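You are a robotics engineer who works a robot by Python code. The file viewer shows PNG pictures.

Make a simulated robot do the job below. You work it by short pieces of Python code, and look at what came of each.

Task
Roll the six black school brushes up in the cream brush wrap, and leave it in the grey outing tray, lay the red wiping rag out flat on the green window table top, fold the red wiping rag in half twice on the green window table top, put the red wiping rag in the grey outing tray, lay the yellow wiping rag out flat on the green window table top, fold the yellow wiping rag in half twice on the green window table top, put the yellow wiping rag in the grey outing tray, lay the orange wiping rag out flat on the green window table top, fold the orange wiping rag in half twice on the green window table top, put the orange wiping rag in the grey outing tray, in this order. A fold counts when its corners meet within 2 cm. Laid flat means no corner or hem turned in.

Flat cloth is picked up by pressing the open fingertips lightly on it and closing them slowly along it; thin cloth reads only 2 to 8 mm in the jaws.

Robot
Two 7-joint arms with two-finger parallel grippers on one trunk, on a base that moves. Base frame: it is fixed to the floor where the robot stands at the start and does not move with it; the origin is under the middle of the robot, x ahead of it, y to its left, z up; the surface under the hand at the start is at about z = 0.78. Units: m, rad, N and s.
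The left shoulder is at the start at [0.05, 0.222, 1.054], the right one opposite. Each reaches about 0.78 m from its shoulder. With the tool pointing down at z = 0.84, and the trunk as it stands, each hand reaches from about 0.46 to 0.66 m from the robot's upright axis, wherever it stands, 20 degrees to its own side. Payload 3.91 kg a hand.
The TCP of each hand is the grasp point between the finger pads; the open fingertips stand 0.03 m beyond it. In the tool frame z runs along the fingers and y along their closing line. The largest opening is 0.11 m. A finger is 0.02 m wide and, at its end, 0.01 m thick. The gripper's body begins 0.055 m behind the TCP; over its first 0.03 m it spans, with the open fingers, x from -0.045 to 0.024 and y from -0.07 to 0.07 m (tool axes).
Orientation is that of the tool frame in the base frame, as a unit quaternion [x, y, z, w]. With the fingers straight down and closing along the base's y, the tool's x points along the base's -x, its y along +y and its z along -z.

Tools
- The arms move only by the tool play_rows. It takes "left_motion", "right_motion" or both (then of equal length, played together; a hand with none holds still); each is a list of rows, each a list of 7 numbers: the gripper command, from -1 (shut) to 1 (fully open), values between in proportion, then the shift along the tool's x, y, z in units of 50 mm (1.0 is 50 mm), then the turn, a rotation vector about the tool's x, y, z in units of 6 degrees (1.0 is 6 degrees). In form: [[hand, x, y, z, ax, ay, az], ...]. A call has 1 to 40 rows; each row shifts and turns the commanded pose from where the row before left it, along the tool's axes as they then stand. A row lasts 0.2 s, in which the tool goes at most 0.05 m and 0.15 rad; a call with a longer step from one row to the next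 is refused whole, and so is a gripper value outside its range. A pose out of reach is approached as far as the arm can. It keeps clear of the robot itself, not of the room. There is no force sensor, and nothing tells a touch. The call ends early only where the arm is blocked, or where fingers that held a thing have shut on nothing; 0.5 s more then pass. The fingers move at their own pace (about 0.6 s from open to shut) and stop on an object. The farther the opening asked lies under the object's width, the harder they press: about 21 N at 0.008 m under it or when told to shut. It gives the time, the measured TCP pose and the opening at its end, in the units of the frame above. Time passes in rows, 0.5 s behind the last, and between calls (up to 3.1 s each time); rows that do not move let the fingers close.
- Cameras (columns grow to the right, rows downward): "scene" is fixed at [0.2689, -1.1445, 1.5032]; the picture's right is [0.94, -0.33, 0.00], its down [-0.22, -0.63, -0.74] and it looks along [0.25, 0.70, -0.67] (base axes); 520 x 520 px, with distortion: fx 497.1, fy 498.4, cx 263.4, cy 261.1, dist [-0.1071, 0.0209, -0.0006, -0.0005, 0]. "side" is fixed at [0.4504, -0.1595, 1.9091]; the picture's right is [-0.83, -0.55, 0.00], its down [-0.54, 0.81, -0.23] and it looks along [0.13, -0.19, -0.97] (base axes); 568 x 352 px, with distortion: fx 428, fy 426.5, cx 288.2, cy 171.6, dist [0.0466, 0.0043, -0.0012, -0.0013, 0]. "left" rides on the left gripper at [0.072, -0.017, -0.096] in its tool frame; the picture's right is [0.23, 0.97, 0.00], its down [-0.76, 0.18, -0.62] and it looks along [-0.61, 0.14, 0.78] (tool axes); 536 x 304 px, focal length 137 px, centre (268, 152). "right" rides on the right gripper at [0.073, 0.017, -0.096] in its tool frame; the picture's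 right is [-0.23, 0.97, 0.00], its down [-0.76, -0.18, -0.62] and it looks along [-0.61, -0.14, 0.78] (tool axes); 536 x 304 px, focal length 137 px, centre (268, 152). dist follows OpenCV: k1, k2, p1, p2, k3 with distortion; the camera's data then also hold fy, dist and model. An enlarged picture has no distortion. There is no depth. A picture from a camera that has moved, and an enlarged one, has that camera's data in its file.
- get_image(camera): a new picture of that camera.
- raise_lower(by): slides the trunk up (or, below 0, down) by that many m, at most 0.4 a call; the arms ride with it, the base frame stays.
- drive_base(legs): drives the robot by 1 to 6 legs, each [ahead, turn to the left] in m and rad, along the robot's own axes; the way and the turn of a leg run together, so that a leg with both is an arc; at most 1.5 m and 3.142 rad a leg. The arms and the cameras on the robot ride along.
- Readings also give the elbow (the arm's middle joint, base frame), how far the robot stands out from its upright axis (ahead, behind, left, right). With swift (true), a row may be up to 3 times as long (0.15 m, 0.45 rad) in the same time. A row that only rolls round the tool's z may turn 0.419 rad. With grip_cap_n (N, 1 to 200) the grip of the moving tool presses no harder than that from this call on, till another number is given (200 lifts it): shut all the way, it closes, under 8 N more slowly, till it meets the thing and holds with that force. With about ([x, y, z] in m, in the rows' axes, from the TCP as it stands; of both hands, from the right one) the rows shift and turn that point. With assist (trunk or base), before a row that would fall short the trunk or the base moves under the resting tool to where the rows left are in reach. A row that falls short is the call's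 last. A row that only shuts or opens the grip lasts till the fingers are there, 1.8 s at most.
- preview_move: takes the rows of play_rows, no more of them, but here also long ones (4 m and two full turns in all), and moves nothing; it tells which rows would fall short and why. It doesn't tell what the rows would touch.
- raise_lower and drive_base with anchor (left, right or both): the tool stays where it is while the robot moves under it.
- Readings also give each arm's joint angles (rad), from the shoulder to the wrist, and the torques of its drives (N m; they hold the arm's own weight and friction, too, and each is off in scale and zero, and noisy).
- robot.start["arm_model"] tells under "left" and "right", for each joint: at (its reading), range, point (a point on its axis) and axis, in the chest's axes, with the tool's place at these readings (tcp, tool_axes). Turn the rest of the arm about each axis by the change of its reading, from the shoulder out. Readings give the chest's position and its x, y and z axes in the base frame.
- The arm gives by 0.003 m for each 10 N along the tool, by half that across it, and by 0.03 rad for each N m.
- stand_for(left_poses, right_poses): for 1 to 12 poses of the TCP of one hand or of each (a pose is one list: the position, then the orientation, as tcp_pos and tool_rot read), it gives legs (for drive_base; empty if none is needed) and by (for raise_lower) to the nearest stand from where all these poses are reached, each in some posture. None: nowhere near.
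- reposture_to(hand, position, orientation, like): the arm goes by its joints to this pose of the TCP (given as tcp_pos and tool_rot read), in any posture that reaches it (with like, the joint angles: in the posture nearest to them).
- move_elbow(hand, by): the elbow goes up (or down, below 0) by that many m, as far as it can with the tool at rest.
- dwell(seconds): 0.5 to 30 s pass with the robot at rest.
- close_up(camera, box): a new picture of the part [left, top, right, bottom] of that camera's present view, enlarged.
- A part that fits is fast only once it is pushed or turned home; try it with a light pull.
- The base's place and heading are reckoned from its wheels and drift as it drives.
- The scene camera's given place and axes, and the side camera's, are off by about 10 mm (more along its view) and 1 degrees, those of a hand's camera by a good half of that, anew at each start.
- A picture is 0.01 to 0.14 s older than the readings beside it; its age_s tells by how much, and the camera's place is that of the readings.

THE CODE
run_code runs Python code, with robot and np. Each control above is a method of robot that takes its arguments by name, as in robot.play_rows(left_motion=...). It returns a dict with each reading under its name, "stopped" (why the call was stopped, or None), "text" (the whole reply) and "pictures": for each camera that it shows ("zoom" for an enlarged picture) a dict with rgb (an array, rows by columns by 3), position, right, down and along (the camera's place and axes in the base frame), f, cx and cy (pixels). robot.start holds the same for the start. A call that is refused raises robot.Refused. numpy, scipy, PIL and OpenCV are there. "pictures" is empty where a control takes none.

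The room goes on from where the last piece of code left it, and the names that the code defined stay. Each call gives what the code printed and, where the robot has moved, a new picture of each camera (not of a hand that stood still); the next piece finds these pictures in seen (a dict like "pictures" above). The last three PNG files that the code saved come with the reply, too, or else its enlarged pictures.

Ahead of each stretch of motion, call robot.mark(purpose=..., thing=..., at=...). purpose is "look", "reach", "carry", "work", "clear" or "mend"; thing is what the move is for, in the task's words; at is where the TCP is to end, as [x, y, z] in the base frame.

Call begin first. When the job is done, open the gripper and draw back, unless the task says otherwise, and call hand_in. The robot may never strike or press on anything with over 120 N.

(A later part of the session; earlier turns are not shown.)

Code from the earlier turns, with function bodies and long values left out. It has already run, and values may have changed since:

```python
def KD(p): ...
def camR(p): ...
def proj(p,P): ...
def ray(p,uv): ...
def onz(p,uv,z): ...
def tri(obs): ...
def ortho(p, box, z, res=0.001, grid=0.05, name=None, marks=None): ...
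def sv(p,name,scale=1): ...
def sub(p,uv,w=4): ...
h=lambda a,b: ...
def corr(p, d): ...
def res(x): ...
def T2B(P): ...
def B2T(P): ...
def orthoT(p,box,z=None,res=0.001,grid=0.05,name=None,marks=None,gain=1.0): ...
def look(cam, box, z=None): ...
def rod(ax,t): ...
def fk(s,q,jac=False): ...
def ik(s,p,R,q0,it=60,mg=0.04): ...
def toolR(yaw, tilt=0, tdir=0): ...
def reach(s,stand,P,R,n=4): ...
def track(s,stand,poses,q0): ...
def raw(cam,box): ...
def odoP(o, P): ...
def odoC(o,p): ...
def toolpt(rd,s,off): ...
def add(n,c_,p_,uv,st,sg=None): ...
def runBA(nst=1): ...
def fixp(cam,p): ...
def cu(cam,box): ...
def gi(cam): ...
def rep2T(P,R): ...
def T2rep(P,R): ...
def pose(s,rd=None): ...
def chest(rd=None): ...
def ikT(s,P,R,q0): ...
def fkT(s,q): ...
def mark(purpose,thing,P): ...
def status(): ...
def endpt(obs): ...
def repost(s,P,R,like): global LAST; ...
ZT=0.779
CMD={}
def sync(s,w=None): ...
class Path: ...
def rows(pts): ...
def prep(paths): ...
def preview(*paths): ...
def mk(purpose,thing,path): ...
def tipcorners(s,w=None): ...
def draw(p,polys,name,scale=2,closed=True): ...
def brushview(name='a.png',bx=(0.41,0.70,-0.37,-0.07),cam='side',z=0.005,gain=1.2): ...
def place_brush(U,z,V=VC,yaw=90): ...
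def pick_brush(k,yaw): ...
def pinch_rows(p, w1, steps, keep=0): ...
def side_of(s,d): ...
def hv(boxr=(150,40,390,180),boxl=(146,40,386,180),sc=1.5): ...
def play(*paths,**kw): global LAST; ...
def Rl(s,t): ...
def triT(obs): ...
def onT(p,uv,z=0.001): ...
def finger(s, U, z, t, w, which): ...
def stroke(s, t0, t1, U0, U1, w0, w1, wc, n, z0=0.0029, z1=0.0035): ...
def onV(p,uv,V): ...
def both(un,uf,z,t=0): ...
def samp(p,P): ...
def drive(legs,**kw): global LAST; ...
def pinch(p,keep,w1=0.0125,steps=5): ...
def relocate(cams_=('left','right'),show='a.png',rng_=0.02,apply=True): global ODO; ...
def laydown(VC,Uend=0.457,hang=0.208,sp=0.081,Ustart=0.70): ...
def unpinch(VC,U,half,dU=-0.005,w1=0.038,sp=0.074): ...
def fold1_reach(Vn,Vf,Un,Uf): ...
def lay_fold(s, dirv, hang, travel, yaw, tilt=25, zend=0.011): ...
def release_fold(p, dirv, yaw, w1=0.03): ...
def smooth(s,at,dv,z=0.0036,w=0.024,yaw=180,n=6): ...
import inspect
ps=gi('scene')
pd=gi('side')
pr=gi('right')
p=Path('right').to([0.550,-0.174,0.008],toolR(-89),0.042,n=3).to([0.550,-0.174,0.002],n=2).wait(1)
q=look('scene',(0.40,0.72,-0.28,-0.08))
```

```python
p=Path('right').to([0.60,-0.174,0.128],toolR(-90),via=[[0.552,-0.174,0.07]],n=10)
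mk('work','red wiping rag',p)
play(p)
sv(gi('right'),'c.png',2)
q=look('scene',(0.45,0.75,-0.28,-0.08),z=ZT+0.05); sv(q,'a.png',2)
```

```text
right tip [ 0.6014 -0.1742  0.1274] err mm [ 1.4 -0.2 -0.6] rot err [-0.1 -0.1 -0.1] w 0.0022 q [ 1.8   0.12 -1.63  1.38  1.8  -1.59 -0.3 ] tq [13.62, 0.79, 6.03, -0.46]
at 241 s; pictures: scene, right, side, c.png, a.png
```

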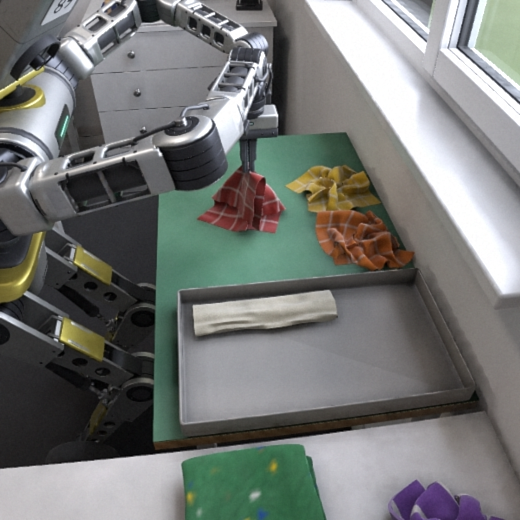

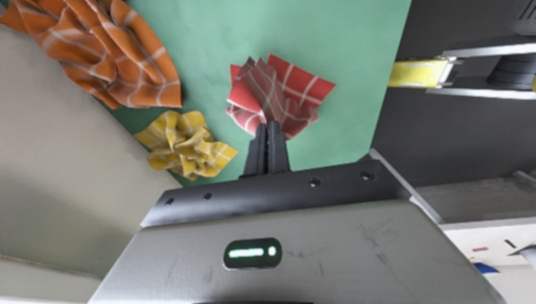

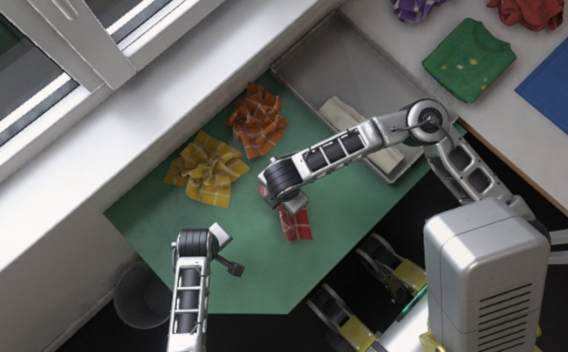

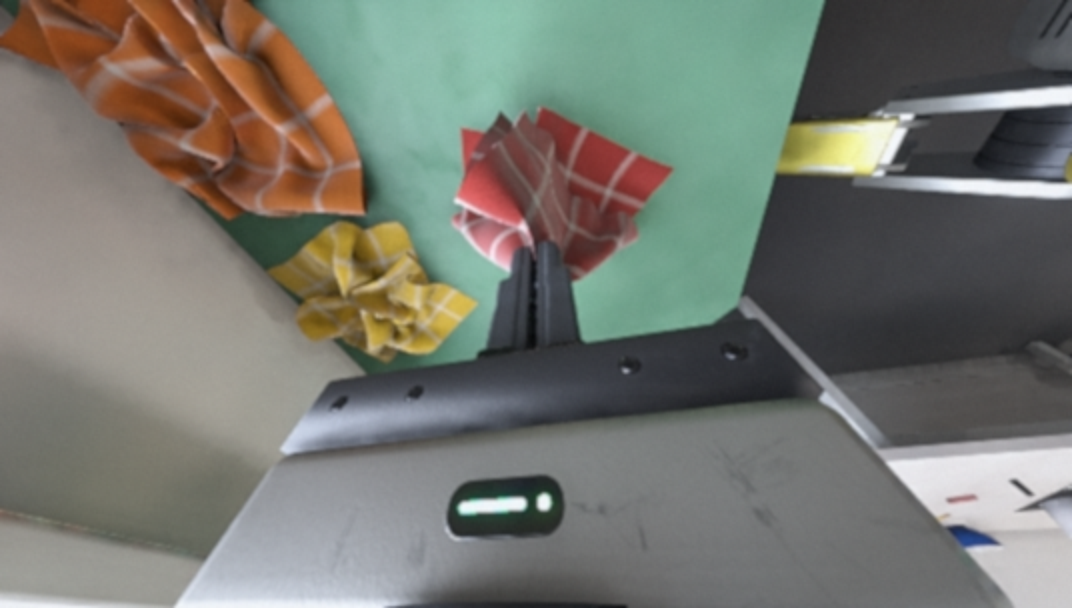

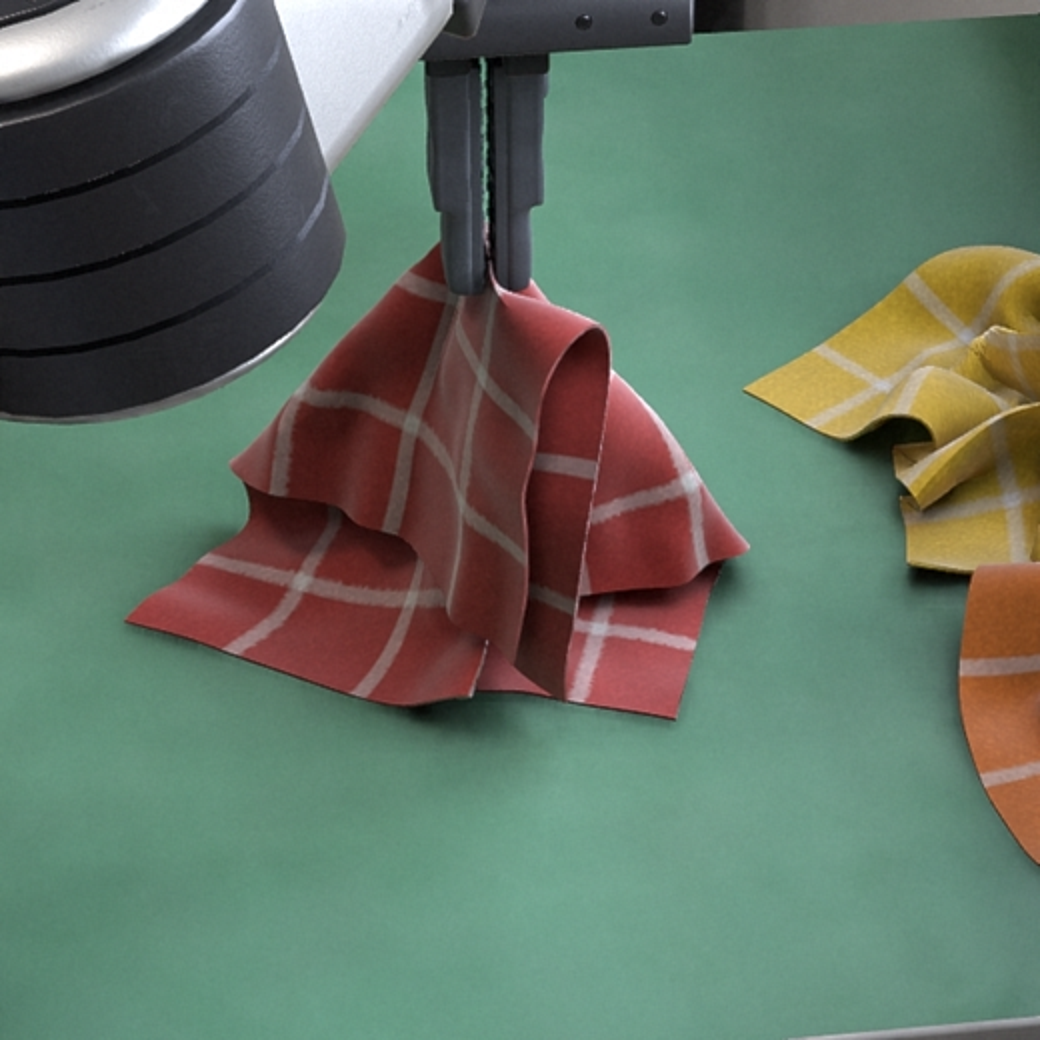

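```python
q=look('scene',(0.45,0.75,-0.28,-0.08),z=ZT+0.05)
for n,uv in dict(Bn=(126,621),hem1=(228,653),hem2=(356,695),side1=(197,563),Bf=(675,718),hem3=(568,700),side2=(697,640)).items():
    print(n,onT(q,h(*uv)))
orthoT(q,(0.44,0.72,-0.30,-0.04),res=0.0003,grid=0.02,name='a.png')
r=look('right',(0.45,0.72,-0.30,-0.05)); orthoT(r,(0.44,0.72,-0.30,-0.04),res=0.0003,grid=0.02,name='b.png')
r=look('side',(0.45,0.72,-0.30,-0.05)); orthoT(r,(0.44,0.72,-0.30,-0.04),res=0.0003,grid=0.02,name='c.png')
```

```text
Bn [ 0.4842 -0.1649  0.001 ]
hem1 [ 0.5156 -0.1848  0.001 ]
hem2 [ 0.554  -0.2101  0.001 ]
side1 [ 0.5081 -0.1376  0.001 ]
Bf [ 0.6511 -0.233   0.001 ]
hem3 [ 0.6193 -0.2204  0.001 ]
side2 [ 0.6636 -0.1961  0.001 ]
at 242 s; pictures: a.png, b.png, c.png
```

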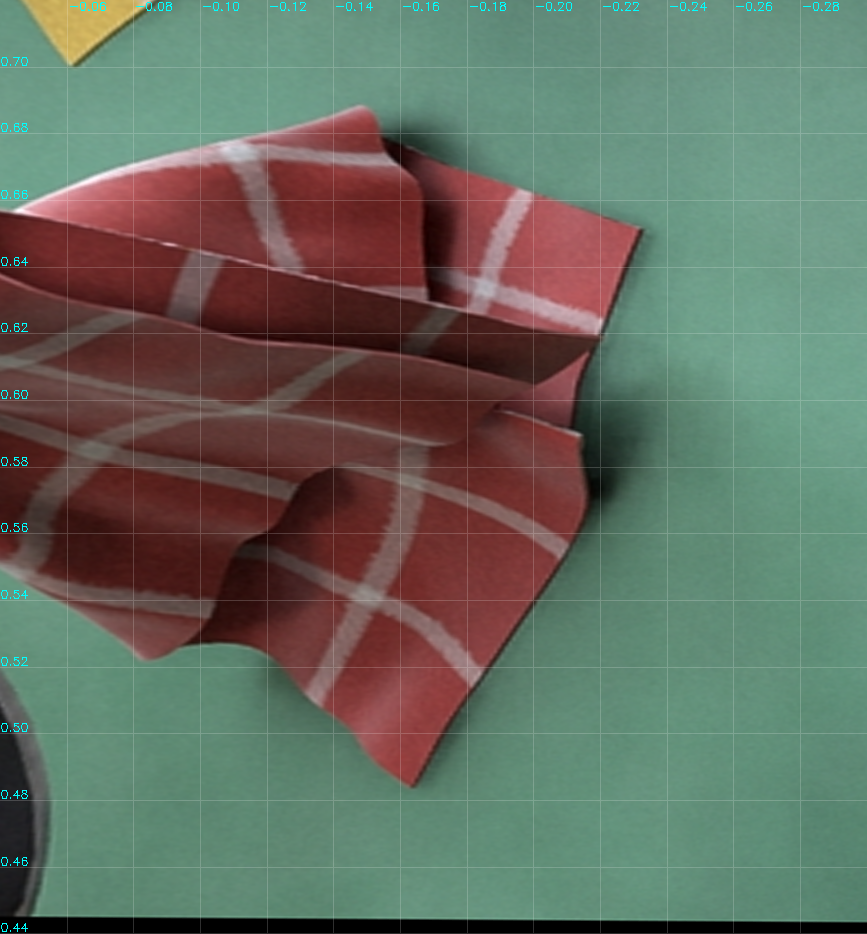

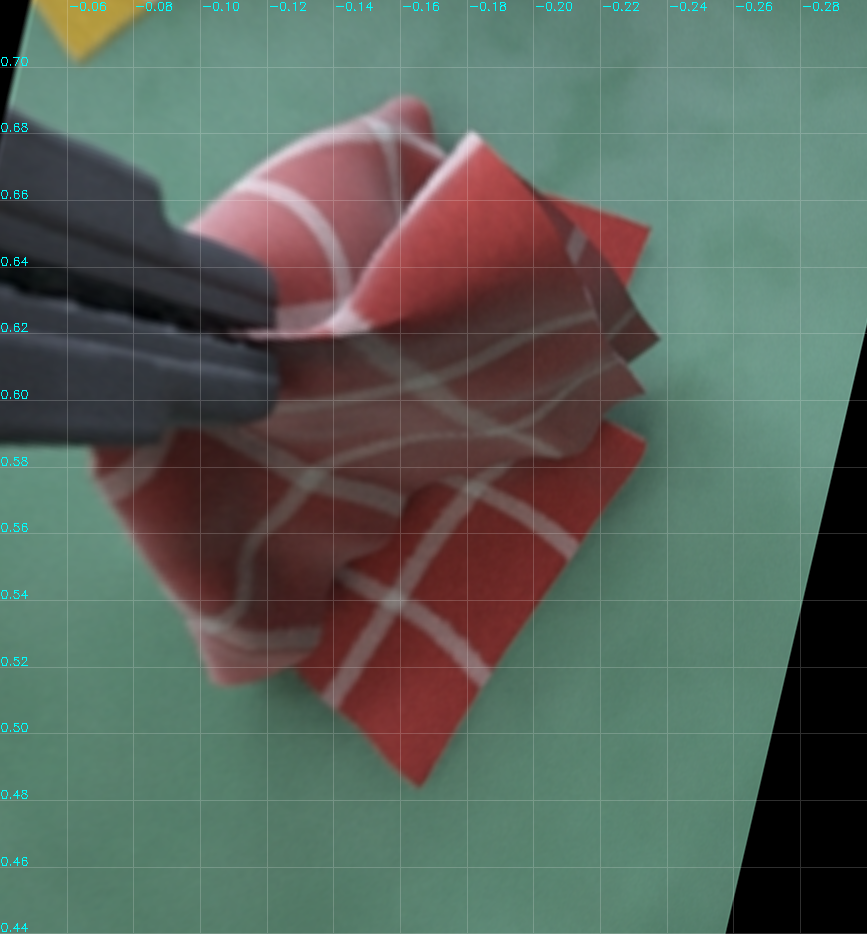

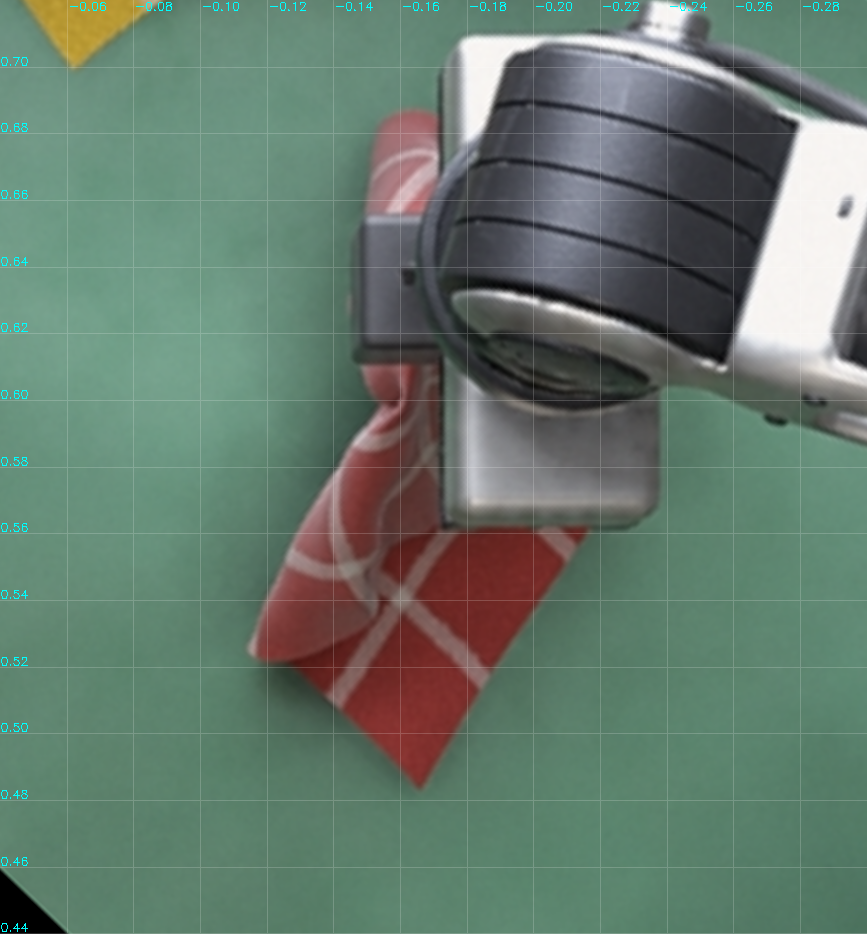

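```python
Rr=Path('right').wait(2).to([0.60,-0.075,0.03],toolR(-90),via=[[0.60,-0.12,0.12]],n=8).grip(0.04).to([0.645,-0.215,0.06],toolR(-112),0.04,via=[[0.60,-0.075,0.11],[0.63,-0.17,0.11]],n=9)
L=Path('left').to([0.50,0.07,0.09],toolR(205),n=7).wait(7).to([0.495,-0.145,0.06],toolR(237),0.04,via=[[0.48,-0.03,0.11]],n=9)
print(len(Rr.pts),len(L.pts))
r=preview(L,Rr)
for i in range(0,max(len(L.pts),len(Rr.pts))):
    a=L.pts[min(i,len(L.pts)-1)][0]; b=Rr.pts[min(i,len(Rr.pts)-1)][0]; print(i,a.round(3),b.round(3),np.linalg.norm((a-b)[:2]).round(3))
print(robot.start['arm_model']['left'])
```

```text
21 24
23 rows: every row is in reach
0 [0.63 0.03 0.08] [ 0.6   -0.174  0.128] 0.206
1 [0.618 0.034 0.081] [ 0.6   -0.174  0.128] 0.208
2 [0.6   0.039 0.082] [ 0.6   -0.174  0.128] 0.213
3 [0.577 0.046 0.084] [ 0.6   -0.163  0.126] 0.211
4 [0.553 0.054 0.086] [ 0.6   -0.148  0.119] 0.207
5 [0.53  0.061 0.088] [ 0.6   -0.13   0.107] 0.204
6 [0.512 0.066 0.089] [ 0.6   -0.114  0.091] 0.201
7 [0.5  0.07 0.09] [ 0.6   -0.1    0.072] 0.197
8 [0.5  0.07 0.09] [ 0.6   -0.088  0.055] 0.187
9 [0.5  0.07 0.09] [ 0.6  -0.08  0.04] 0.18
10 [0.5  0.07 0.09] [ 0.6   -0.075  0.03 ] 0.176
11 [0.5  0.07 0.09] [ 0.6   -0.075  0.03 ] 0.176
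12 [0.5  0.07 0.09] [ 0.6   -0.076  0.043] 0.177
13 [0.5  0.07 0.09] [ 0.602 -0.081  0.061] 0.182
14 [0.5  0.07 0.09] [ 0.606 -0.095  0.08 ] 0.196
15 [0.497 0.056 0.092] [ 0.614 -0.118  0.092] 0.209
16 [0.494 0.034 0.095] [ 0.622 -0.145  0.094] 0.22
17 [0.491 0.007 0.096] [ 0.63  -0.17   0.089] 0.226
18 [ 0.489 -0.023  0.094] [ 0.637 -0.191  0.08 ] 0.224
19 [ 0.489 -0.055  0.089] [ 0.642 -0.206  0.069] 0.215
20 [ 0.49  -0.085  0.082] [ 0.645 -0.215  0.06 ] 0.202
21 [ 0.491 -0.111  0.073] [ 0.645 -0.215  0.06 ] 0.185
22 [ 0.493 -0.131  0.066] [ 0.645 -0.215  0.06 ] 0.173
23 [ 0.495 -0.145  0.06 ] [ 0.645 -0.215  0.06 ] 0.166
{'at': [2.03959, 0.07191, -1.57132, 1.37811, -1.11509, 1.68843, -1.80781], 'range': [[-1.15192, 2.96706], [-0.40143, 2.56563], [-2.56563, 2.56563], [0.03491, 2.51327], [-2.86234, 2.86234], [-2.00713, 2.00713], [-3.00197, 3.00197]], 'point': [[0.05, 0.1578, 0.0], [0.05, 0.2222, 0.0], [0.1294, 0.2287, 0.0402], [0.3161, 0.2237, 0.1348], [0.3548, 0.1399, 0.1543], [0.4006, -0.0491, 0.1774], [0.4005, -0.0491, 0.1224]], 'axis': [[0.0, -1.0, 0.0], [-0.4518, 0.0, 0.8921], [-0.8898, -0.0718, -0.4507], [0.4518, 0.0005, -0.8921], [-0.2335, 0.9652, -0.1178], [0.972, 0.235, -0.0009], [0.0008, 0.0006, 1.0]], 'slides': [False, False, False, False, False, False, False], 'tcp': [0.4004, -0.0492, -0.0126], 'tool_axes': [[-1.0, -0.0003, 0.0008], [-0.0003, 1.0, -0.0006], [-0.0008, -0.0006, -1.0]]}
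at 242 s; pictures: scene, side
```

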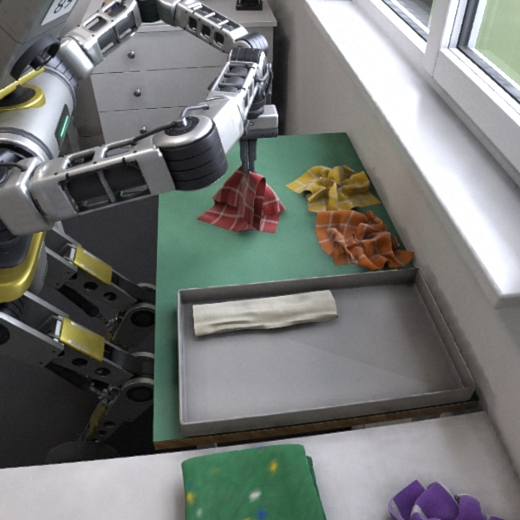

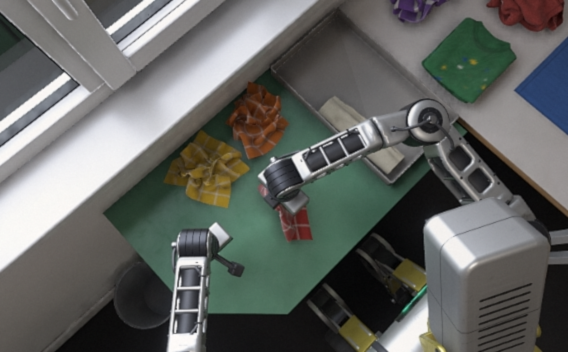

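```python
Rr=Path('right').wait(2).to([0.60,-0.075,0.035],toolR(-90),via=[[0.60,-0.11,0.125]],n=9)
L=Path('left').to([0.50,0.07,0.09],toolR(205),n=8)
mk('mend','red wiping rag',Rr)
play(L,Rr)
q=look('scene',(0.45,0.72,-0.28,-0.03),z=ZT+0.01); sv(q,'a.png',2)
r=look('right',(0.45,0.72,-0.30,-0.05)); orthoT(r,(0.44,0.72,-0.30,-0.04),res=0.0003,grid=0.02,name='b.png')
```

```text
left tip [0.5002 0.0701 0.0903] err mm [0.2 0.1 0.3] rot err [ 0.2 -0.3 -0.1] w 0.0387 q [ 2.22  1.17 -2.16  2.19  1.77 -1.45  1.36] tq [6.75, -4.52, 4.94, -1.19]
right tip [ 0.6014 -0.0754  0.0343] err mm [ 1.4 -0.4 -0.7] rot err [-0.1 -0.1 -0.1] w 0.0022 q [ 1.63 -0.22 -1.73  1.02  1.71 -1.46 -0.33] tq [13.71, 0.58, 5.25, -0.18]
at 244 s; pictures: scene, right, left, side, a.png, b.png
```

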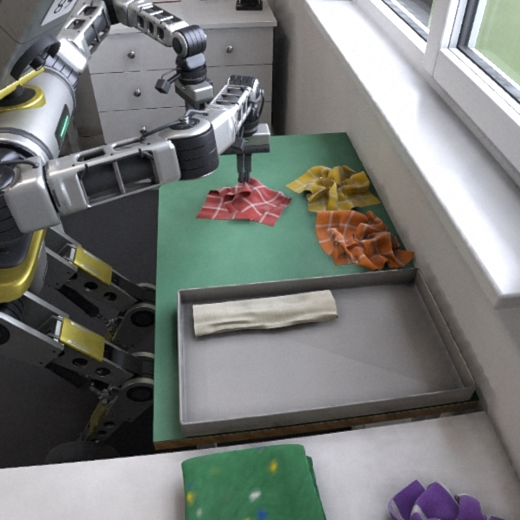

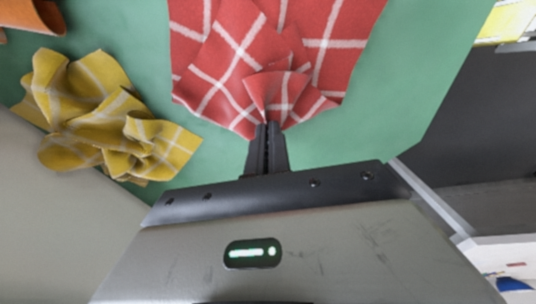

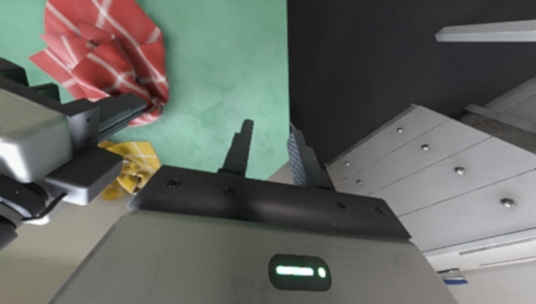

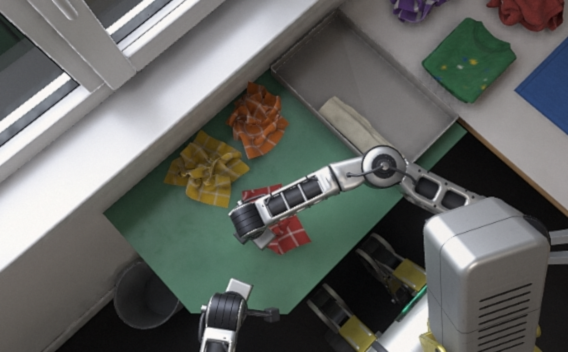

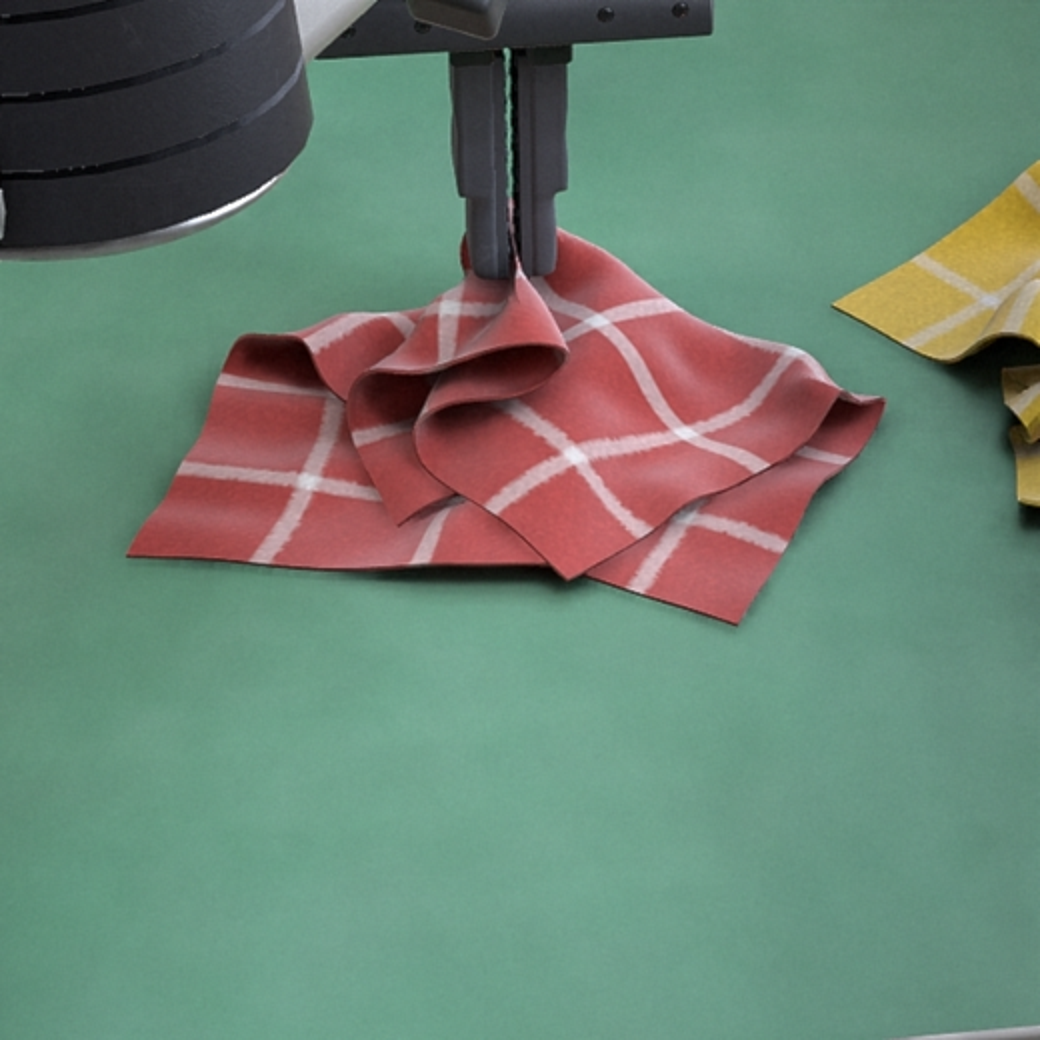

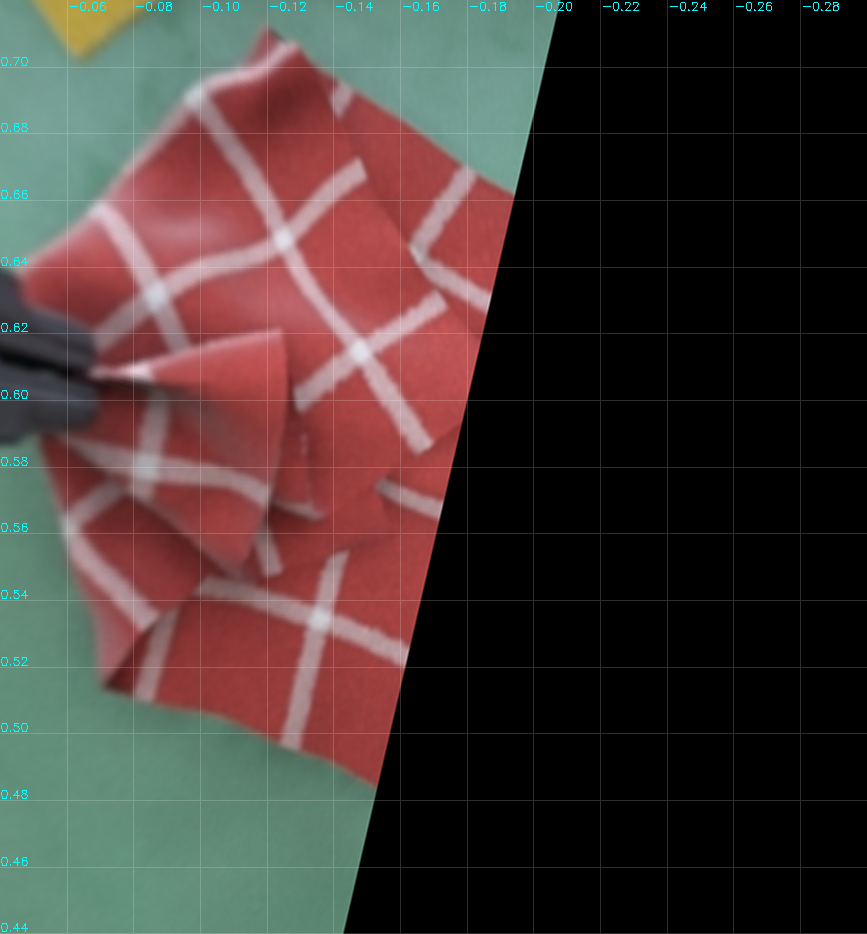

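```python
for n,uv in dict(Bn=(127,556),hem1=(262,564),hem2=(420,565),side1=(181,468),Bf=(738,625),hem3=(637,593),hem4=(585,576),side2=(786,545)).items():
    print(n,onT(q,h(*uv)))
print('Tf',onT(q,h(568,579),0.005),onT(q,h(648,533),0.005))
orthoT(q,(0.44,0.72,-0.26,-0.04),res=0.0003,grid=0.02,name='a.png')
```

```text
Bn [ 0.4823 -0.1598  0.001 ]
hem1 [ 0.52  -0.168  0.001]
hem2 [ 0.5642 -0.1738  0.001 ]
side1 [ 0.4991 -0.1209  0.001 ]
Bf [ 0.6496 -0.2107  0.001 ]
hem3 [ 0.6235 -0.1935  0.001 ]
hem4 [ 0.6099 -0.1842  0.001 ]
side2 [ 0.6682 -0.1772  0.001 ]
Tf [ 0.6044 -0.1899  0.005 ] [ 0.6293 -0.1721  0.005 ]
at 244 s; pictures: a.png
```

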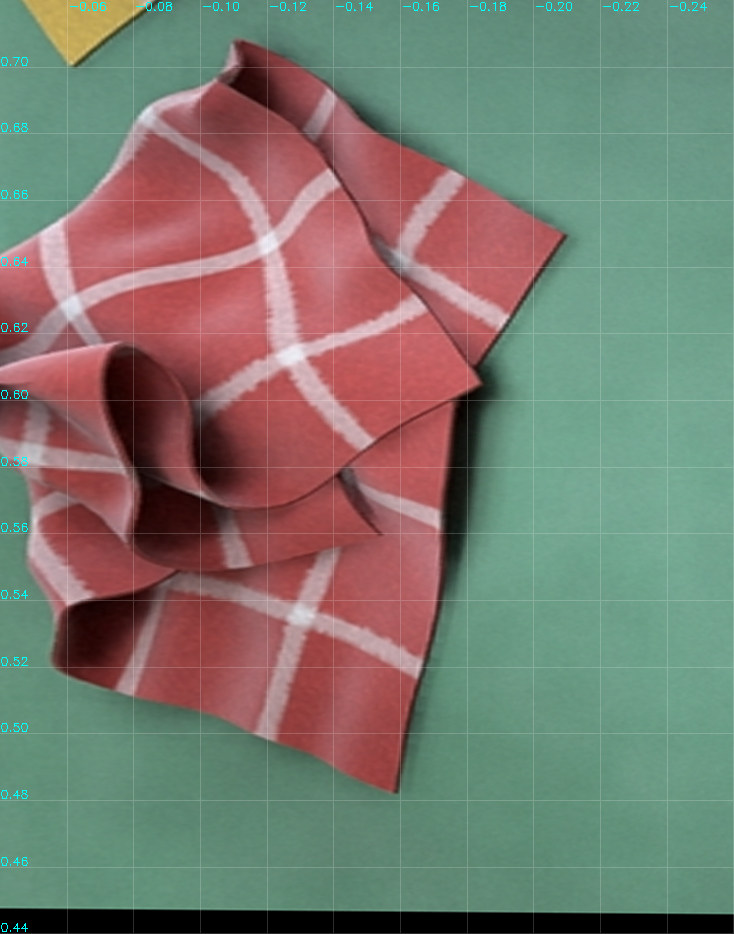

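```python
Rr=Path('right').to([0.60,-0.075,0.028],n=1,ease=False).grip(0.04).to([0.668,-0.198,0.05],toolR(-123),0.04,via=[[0.60,-0.075,0.10],[0.655,-0.16,0.11]],n=9)
L=Path('left').wait(5).to([0.512,-0.148,0.03],toolR(255),0.04,via=[[0.47,-0.02,0.11],[0.495,-0.145,0.09]],n=11)
r=preview(L,Rr)
print(min(np.linalg.norm((L.pts[min(i,len(L.pts)-1)][0]-Rr.pts[min(i,len(Rr.pts)-1)][0])[:2]) for i in range(20)))
if 'every row' in r['text']:
    mk('mend','red wiping rag',L); play(L,Rr)
    q=look('scene',(0.45,0.72,-0.28,-0.03),z=ZT+0.01); sv(q,'a.png',2)
    r=look('right',(0.55,0.74,-0.26,-0.08)); orthoT(r,(0.44,0.72,-0.26,-0.04),res=0.0003,grid=0.02,name='b.png')
    r=look('left',(0.44,0.62,-0.22,-0.06)); orthoT(r,(0.44,0.72,-0.26,-0.04),res=0.0003,grid=0.02,name='c.png')
```

```text
16 rows: every row is in reach
0.16381697103780185
left tip [ 0.5123 -0.148   0.0297] err mm [ 0.3  0.  -0.3] rot err [ 0.2 -0.1  0.2] w 0.0387 q [ 1.99  0.36 -2.09  1.99  1.81 -1.1   2.78] tq [10.22, 1.3, 4.95, -1.58]
right tip [ 0.6683 -0.1987  0.05  ] err mm [ 0.3 -0.7  0. ] rot err [-0.1  0.1  0.1] w 0.0403 q [ 1.66  0.09 -1.73  1.12  1.72 -1.48  0.03] tq [15.22, 0.75, 5.66, -0.3]
at 253 s; pictures: scene, right, left, side, a.png, b.png, c.png
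```

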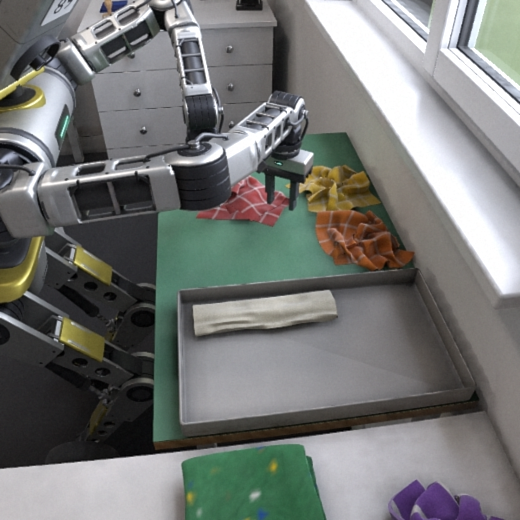

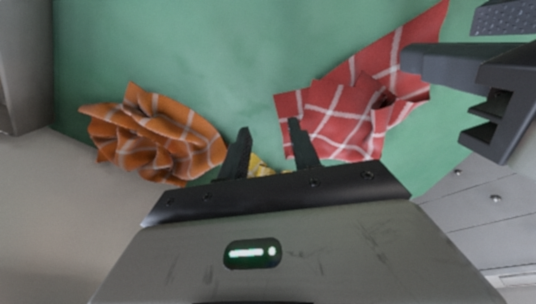

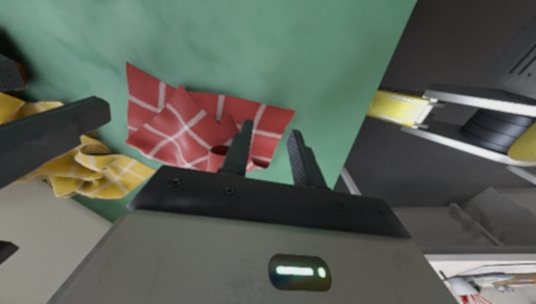

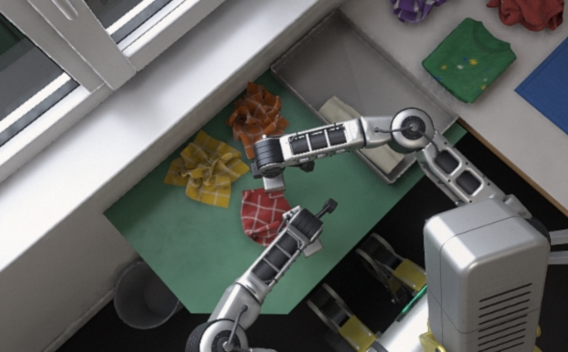

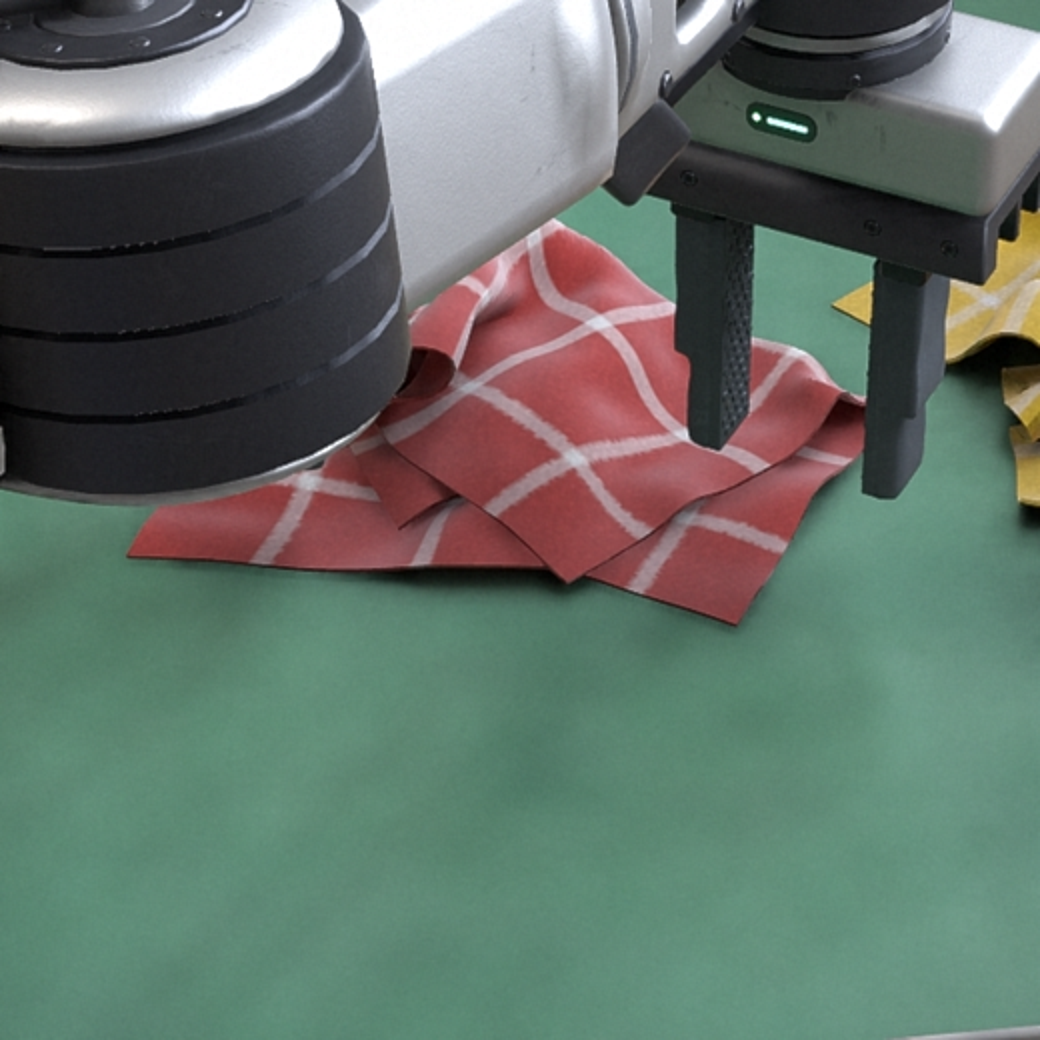

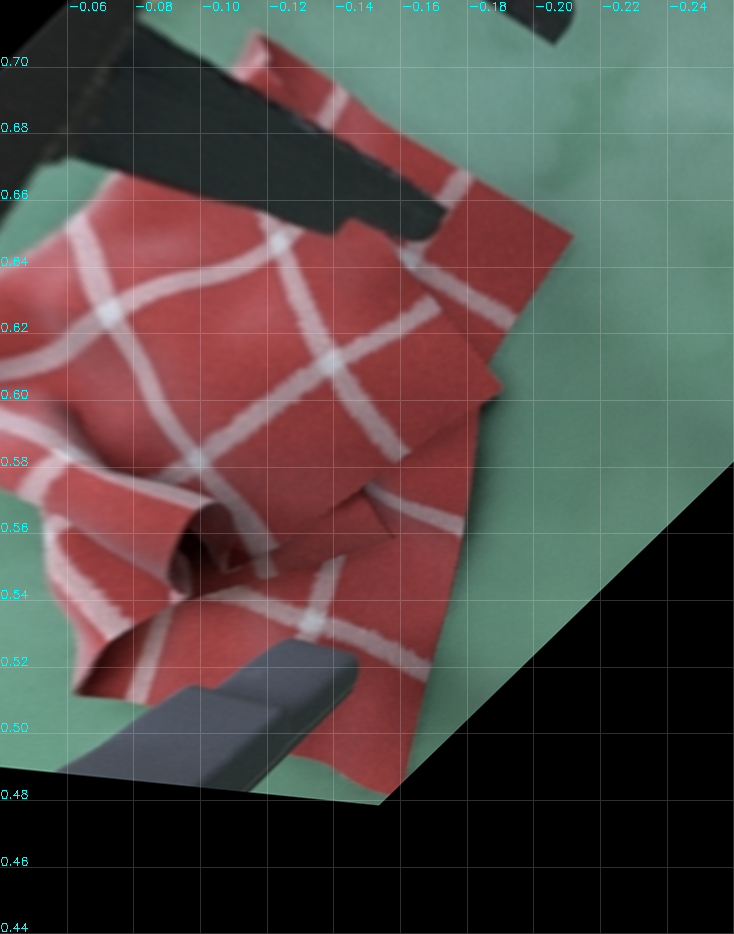

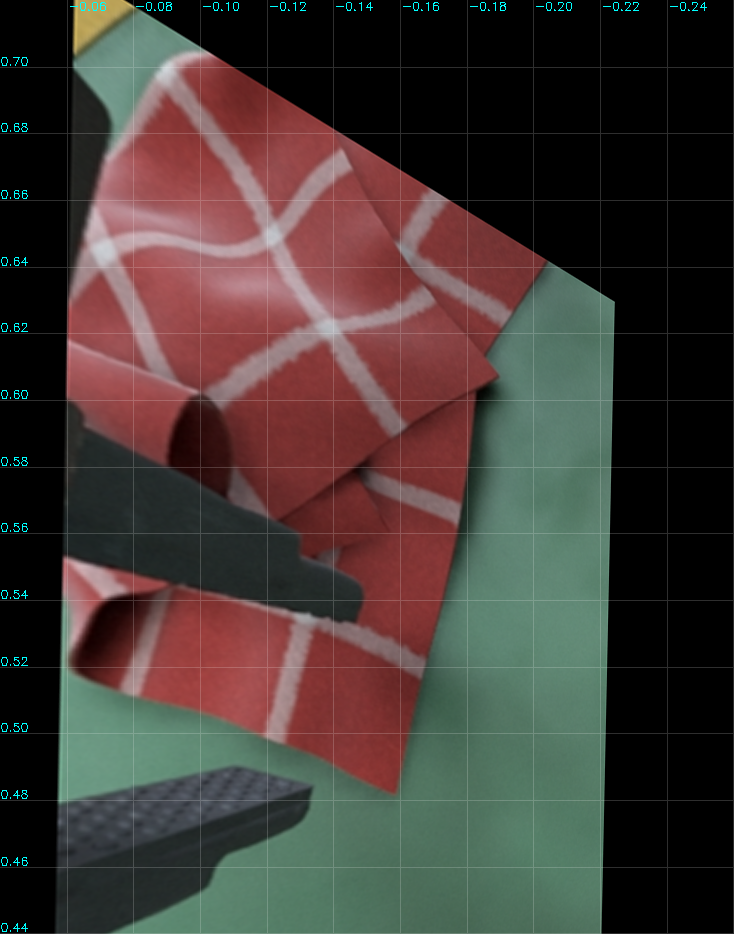

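```python
L=Path('left').to([0.5151,-0.148,0.008],toolR(255),0.04,n=2).to([0.5151,-0.148,0.0],n=2).wait(1)
pinch(L,side_of('left',[-1,0,0]))
print(L.end[0])
L.to([0.468,-0.142,0.012],toolR(250),n=5)
r=preview(L)
if 'every row' in r['text']:
    mk('mend','red wiping rag',L); play(L)
    q=look('scene',(0.45,0.72,-0.28,-0.03),z=ZT+0.01); sv(q,'a.png',2)
    r=look('right',(0.52,0.74,-0.26,-0.08)); orthoT(r,(0.44,0.72,-0.26,-0.04),res=0.0003,grid=0.02,name='b.png')
```

```text
[ 0.5018 -0.1444  0.    ]
17 rows: every row is in reach
left tip [ 0.4686 -0.1414  0.0124] err mm [0.6 0.6 0.4] rot err [ 0.2 -0.4  0.2] w 0.0028 q [ 1.98  0.36 -2.12  2.16  1.7  -1.04  2.87] tq [9.82, 0.64, 4.48, -0.78]
at 262 s; pictures: scene, left, side, a.png, b.png
```

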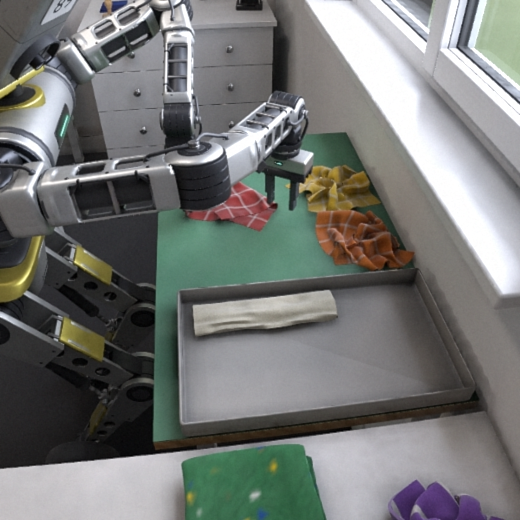

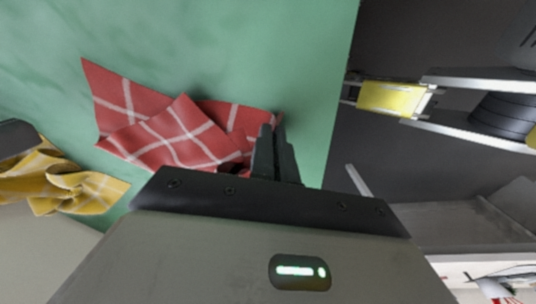

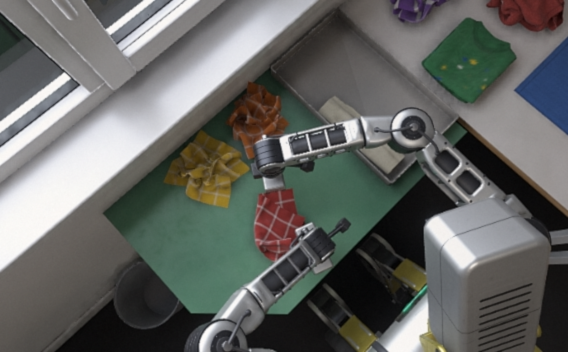

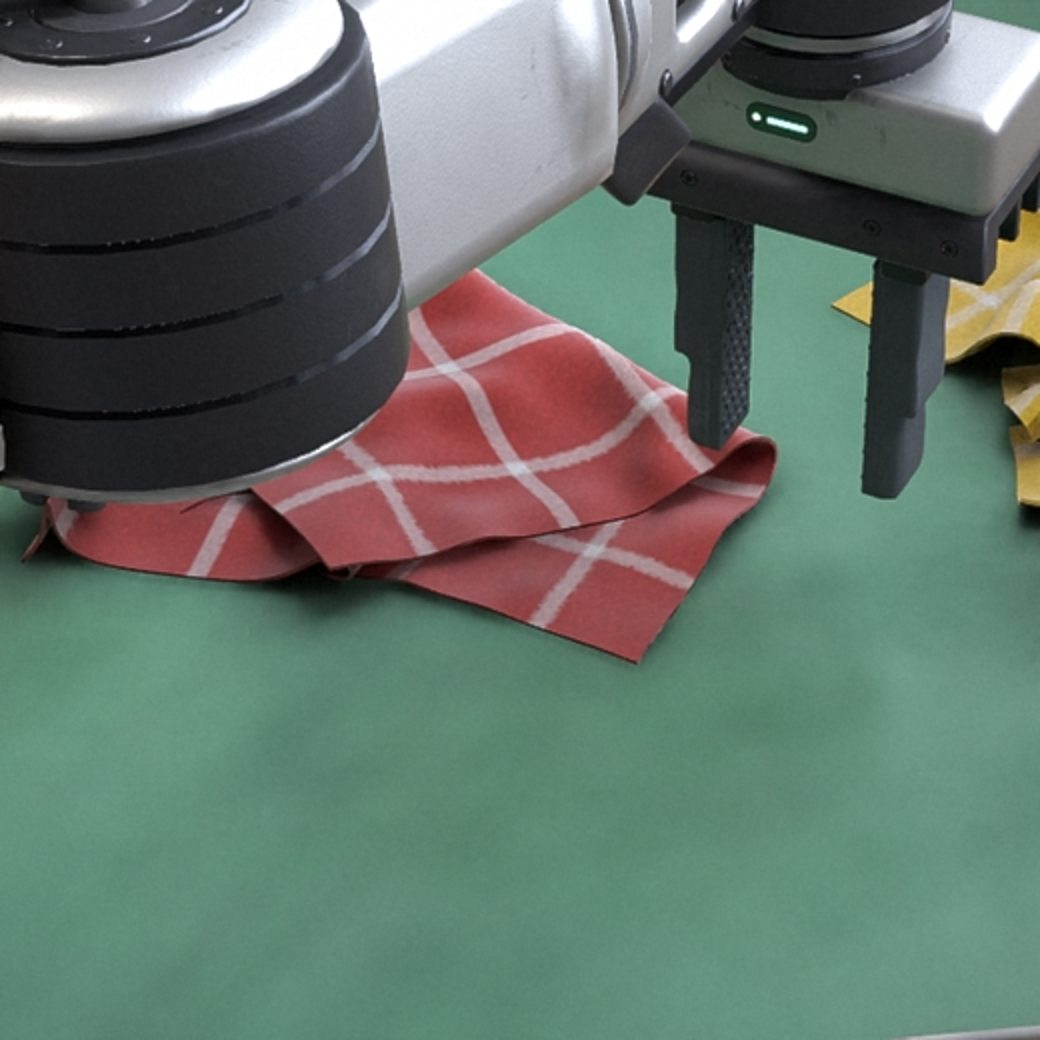

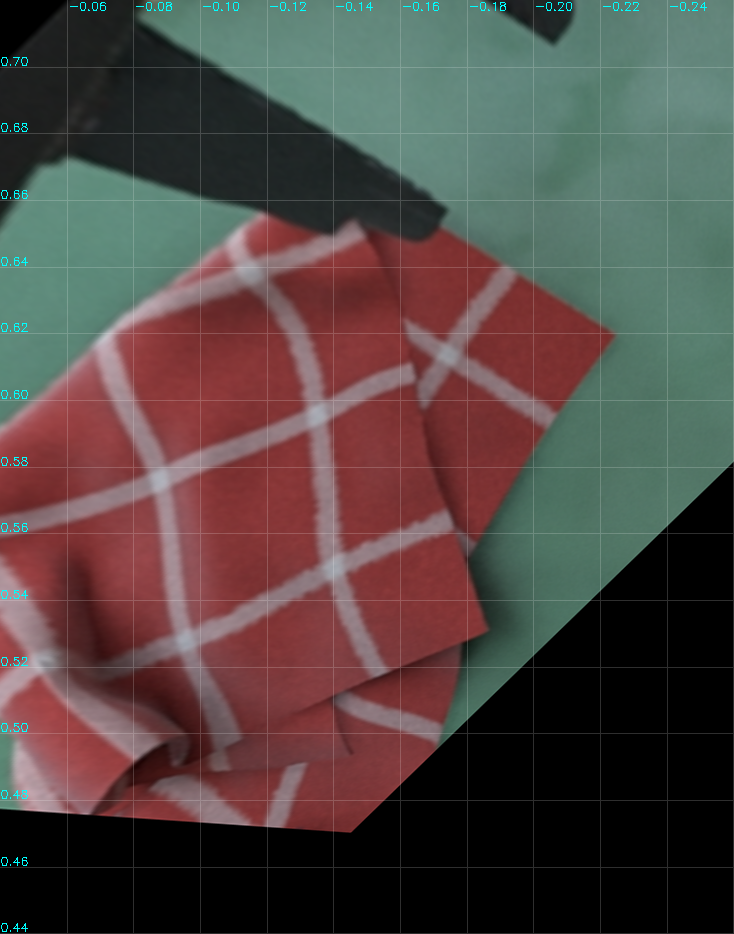

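```python
print(onT(q,h(640,662)),onT(q,h(538,626)),onT(q,h(690,585)))
Q=np.array([0.6065,-0.1974,0.0])
Rr=Path('right').to(Q+[0,0,0.008],toolR(-122.5),0.039,via=[Q+[0.01,-0.003,0.045]],n=6).to(Q,n=2).wait(1)
pinch(Rr,side_of('right',[1,0,0]))
r=preview(Rr)
if 'every row' in r['text']:
    mk('mend','red wiping rag',Rr); play(Rr)
    sv(gi('right'),'c.png',2)
```

```text
[ 0.6206 -0.2232  0.001 ] [ 0.5944 -0.2045  0.001 ] [ 0.6387 -0.1917  0.001 ]
16 rows: every row is in reach
right tip [ 0.6182 -0.2045  0.0027] err mm [ 0.5 -0.   2.7] rot err [-0.1  0.1 -0.4] w 0.0037 q [ 1.62  0.19 -1.79  1.41  1.65 -1.37  0.22] tq [12.13, 0.99, 4.3, -0.04]
at 270 s; pictures: scene, right, side, c.png
```

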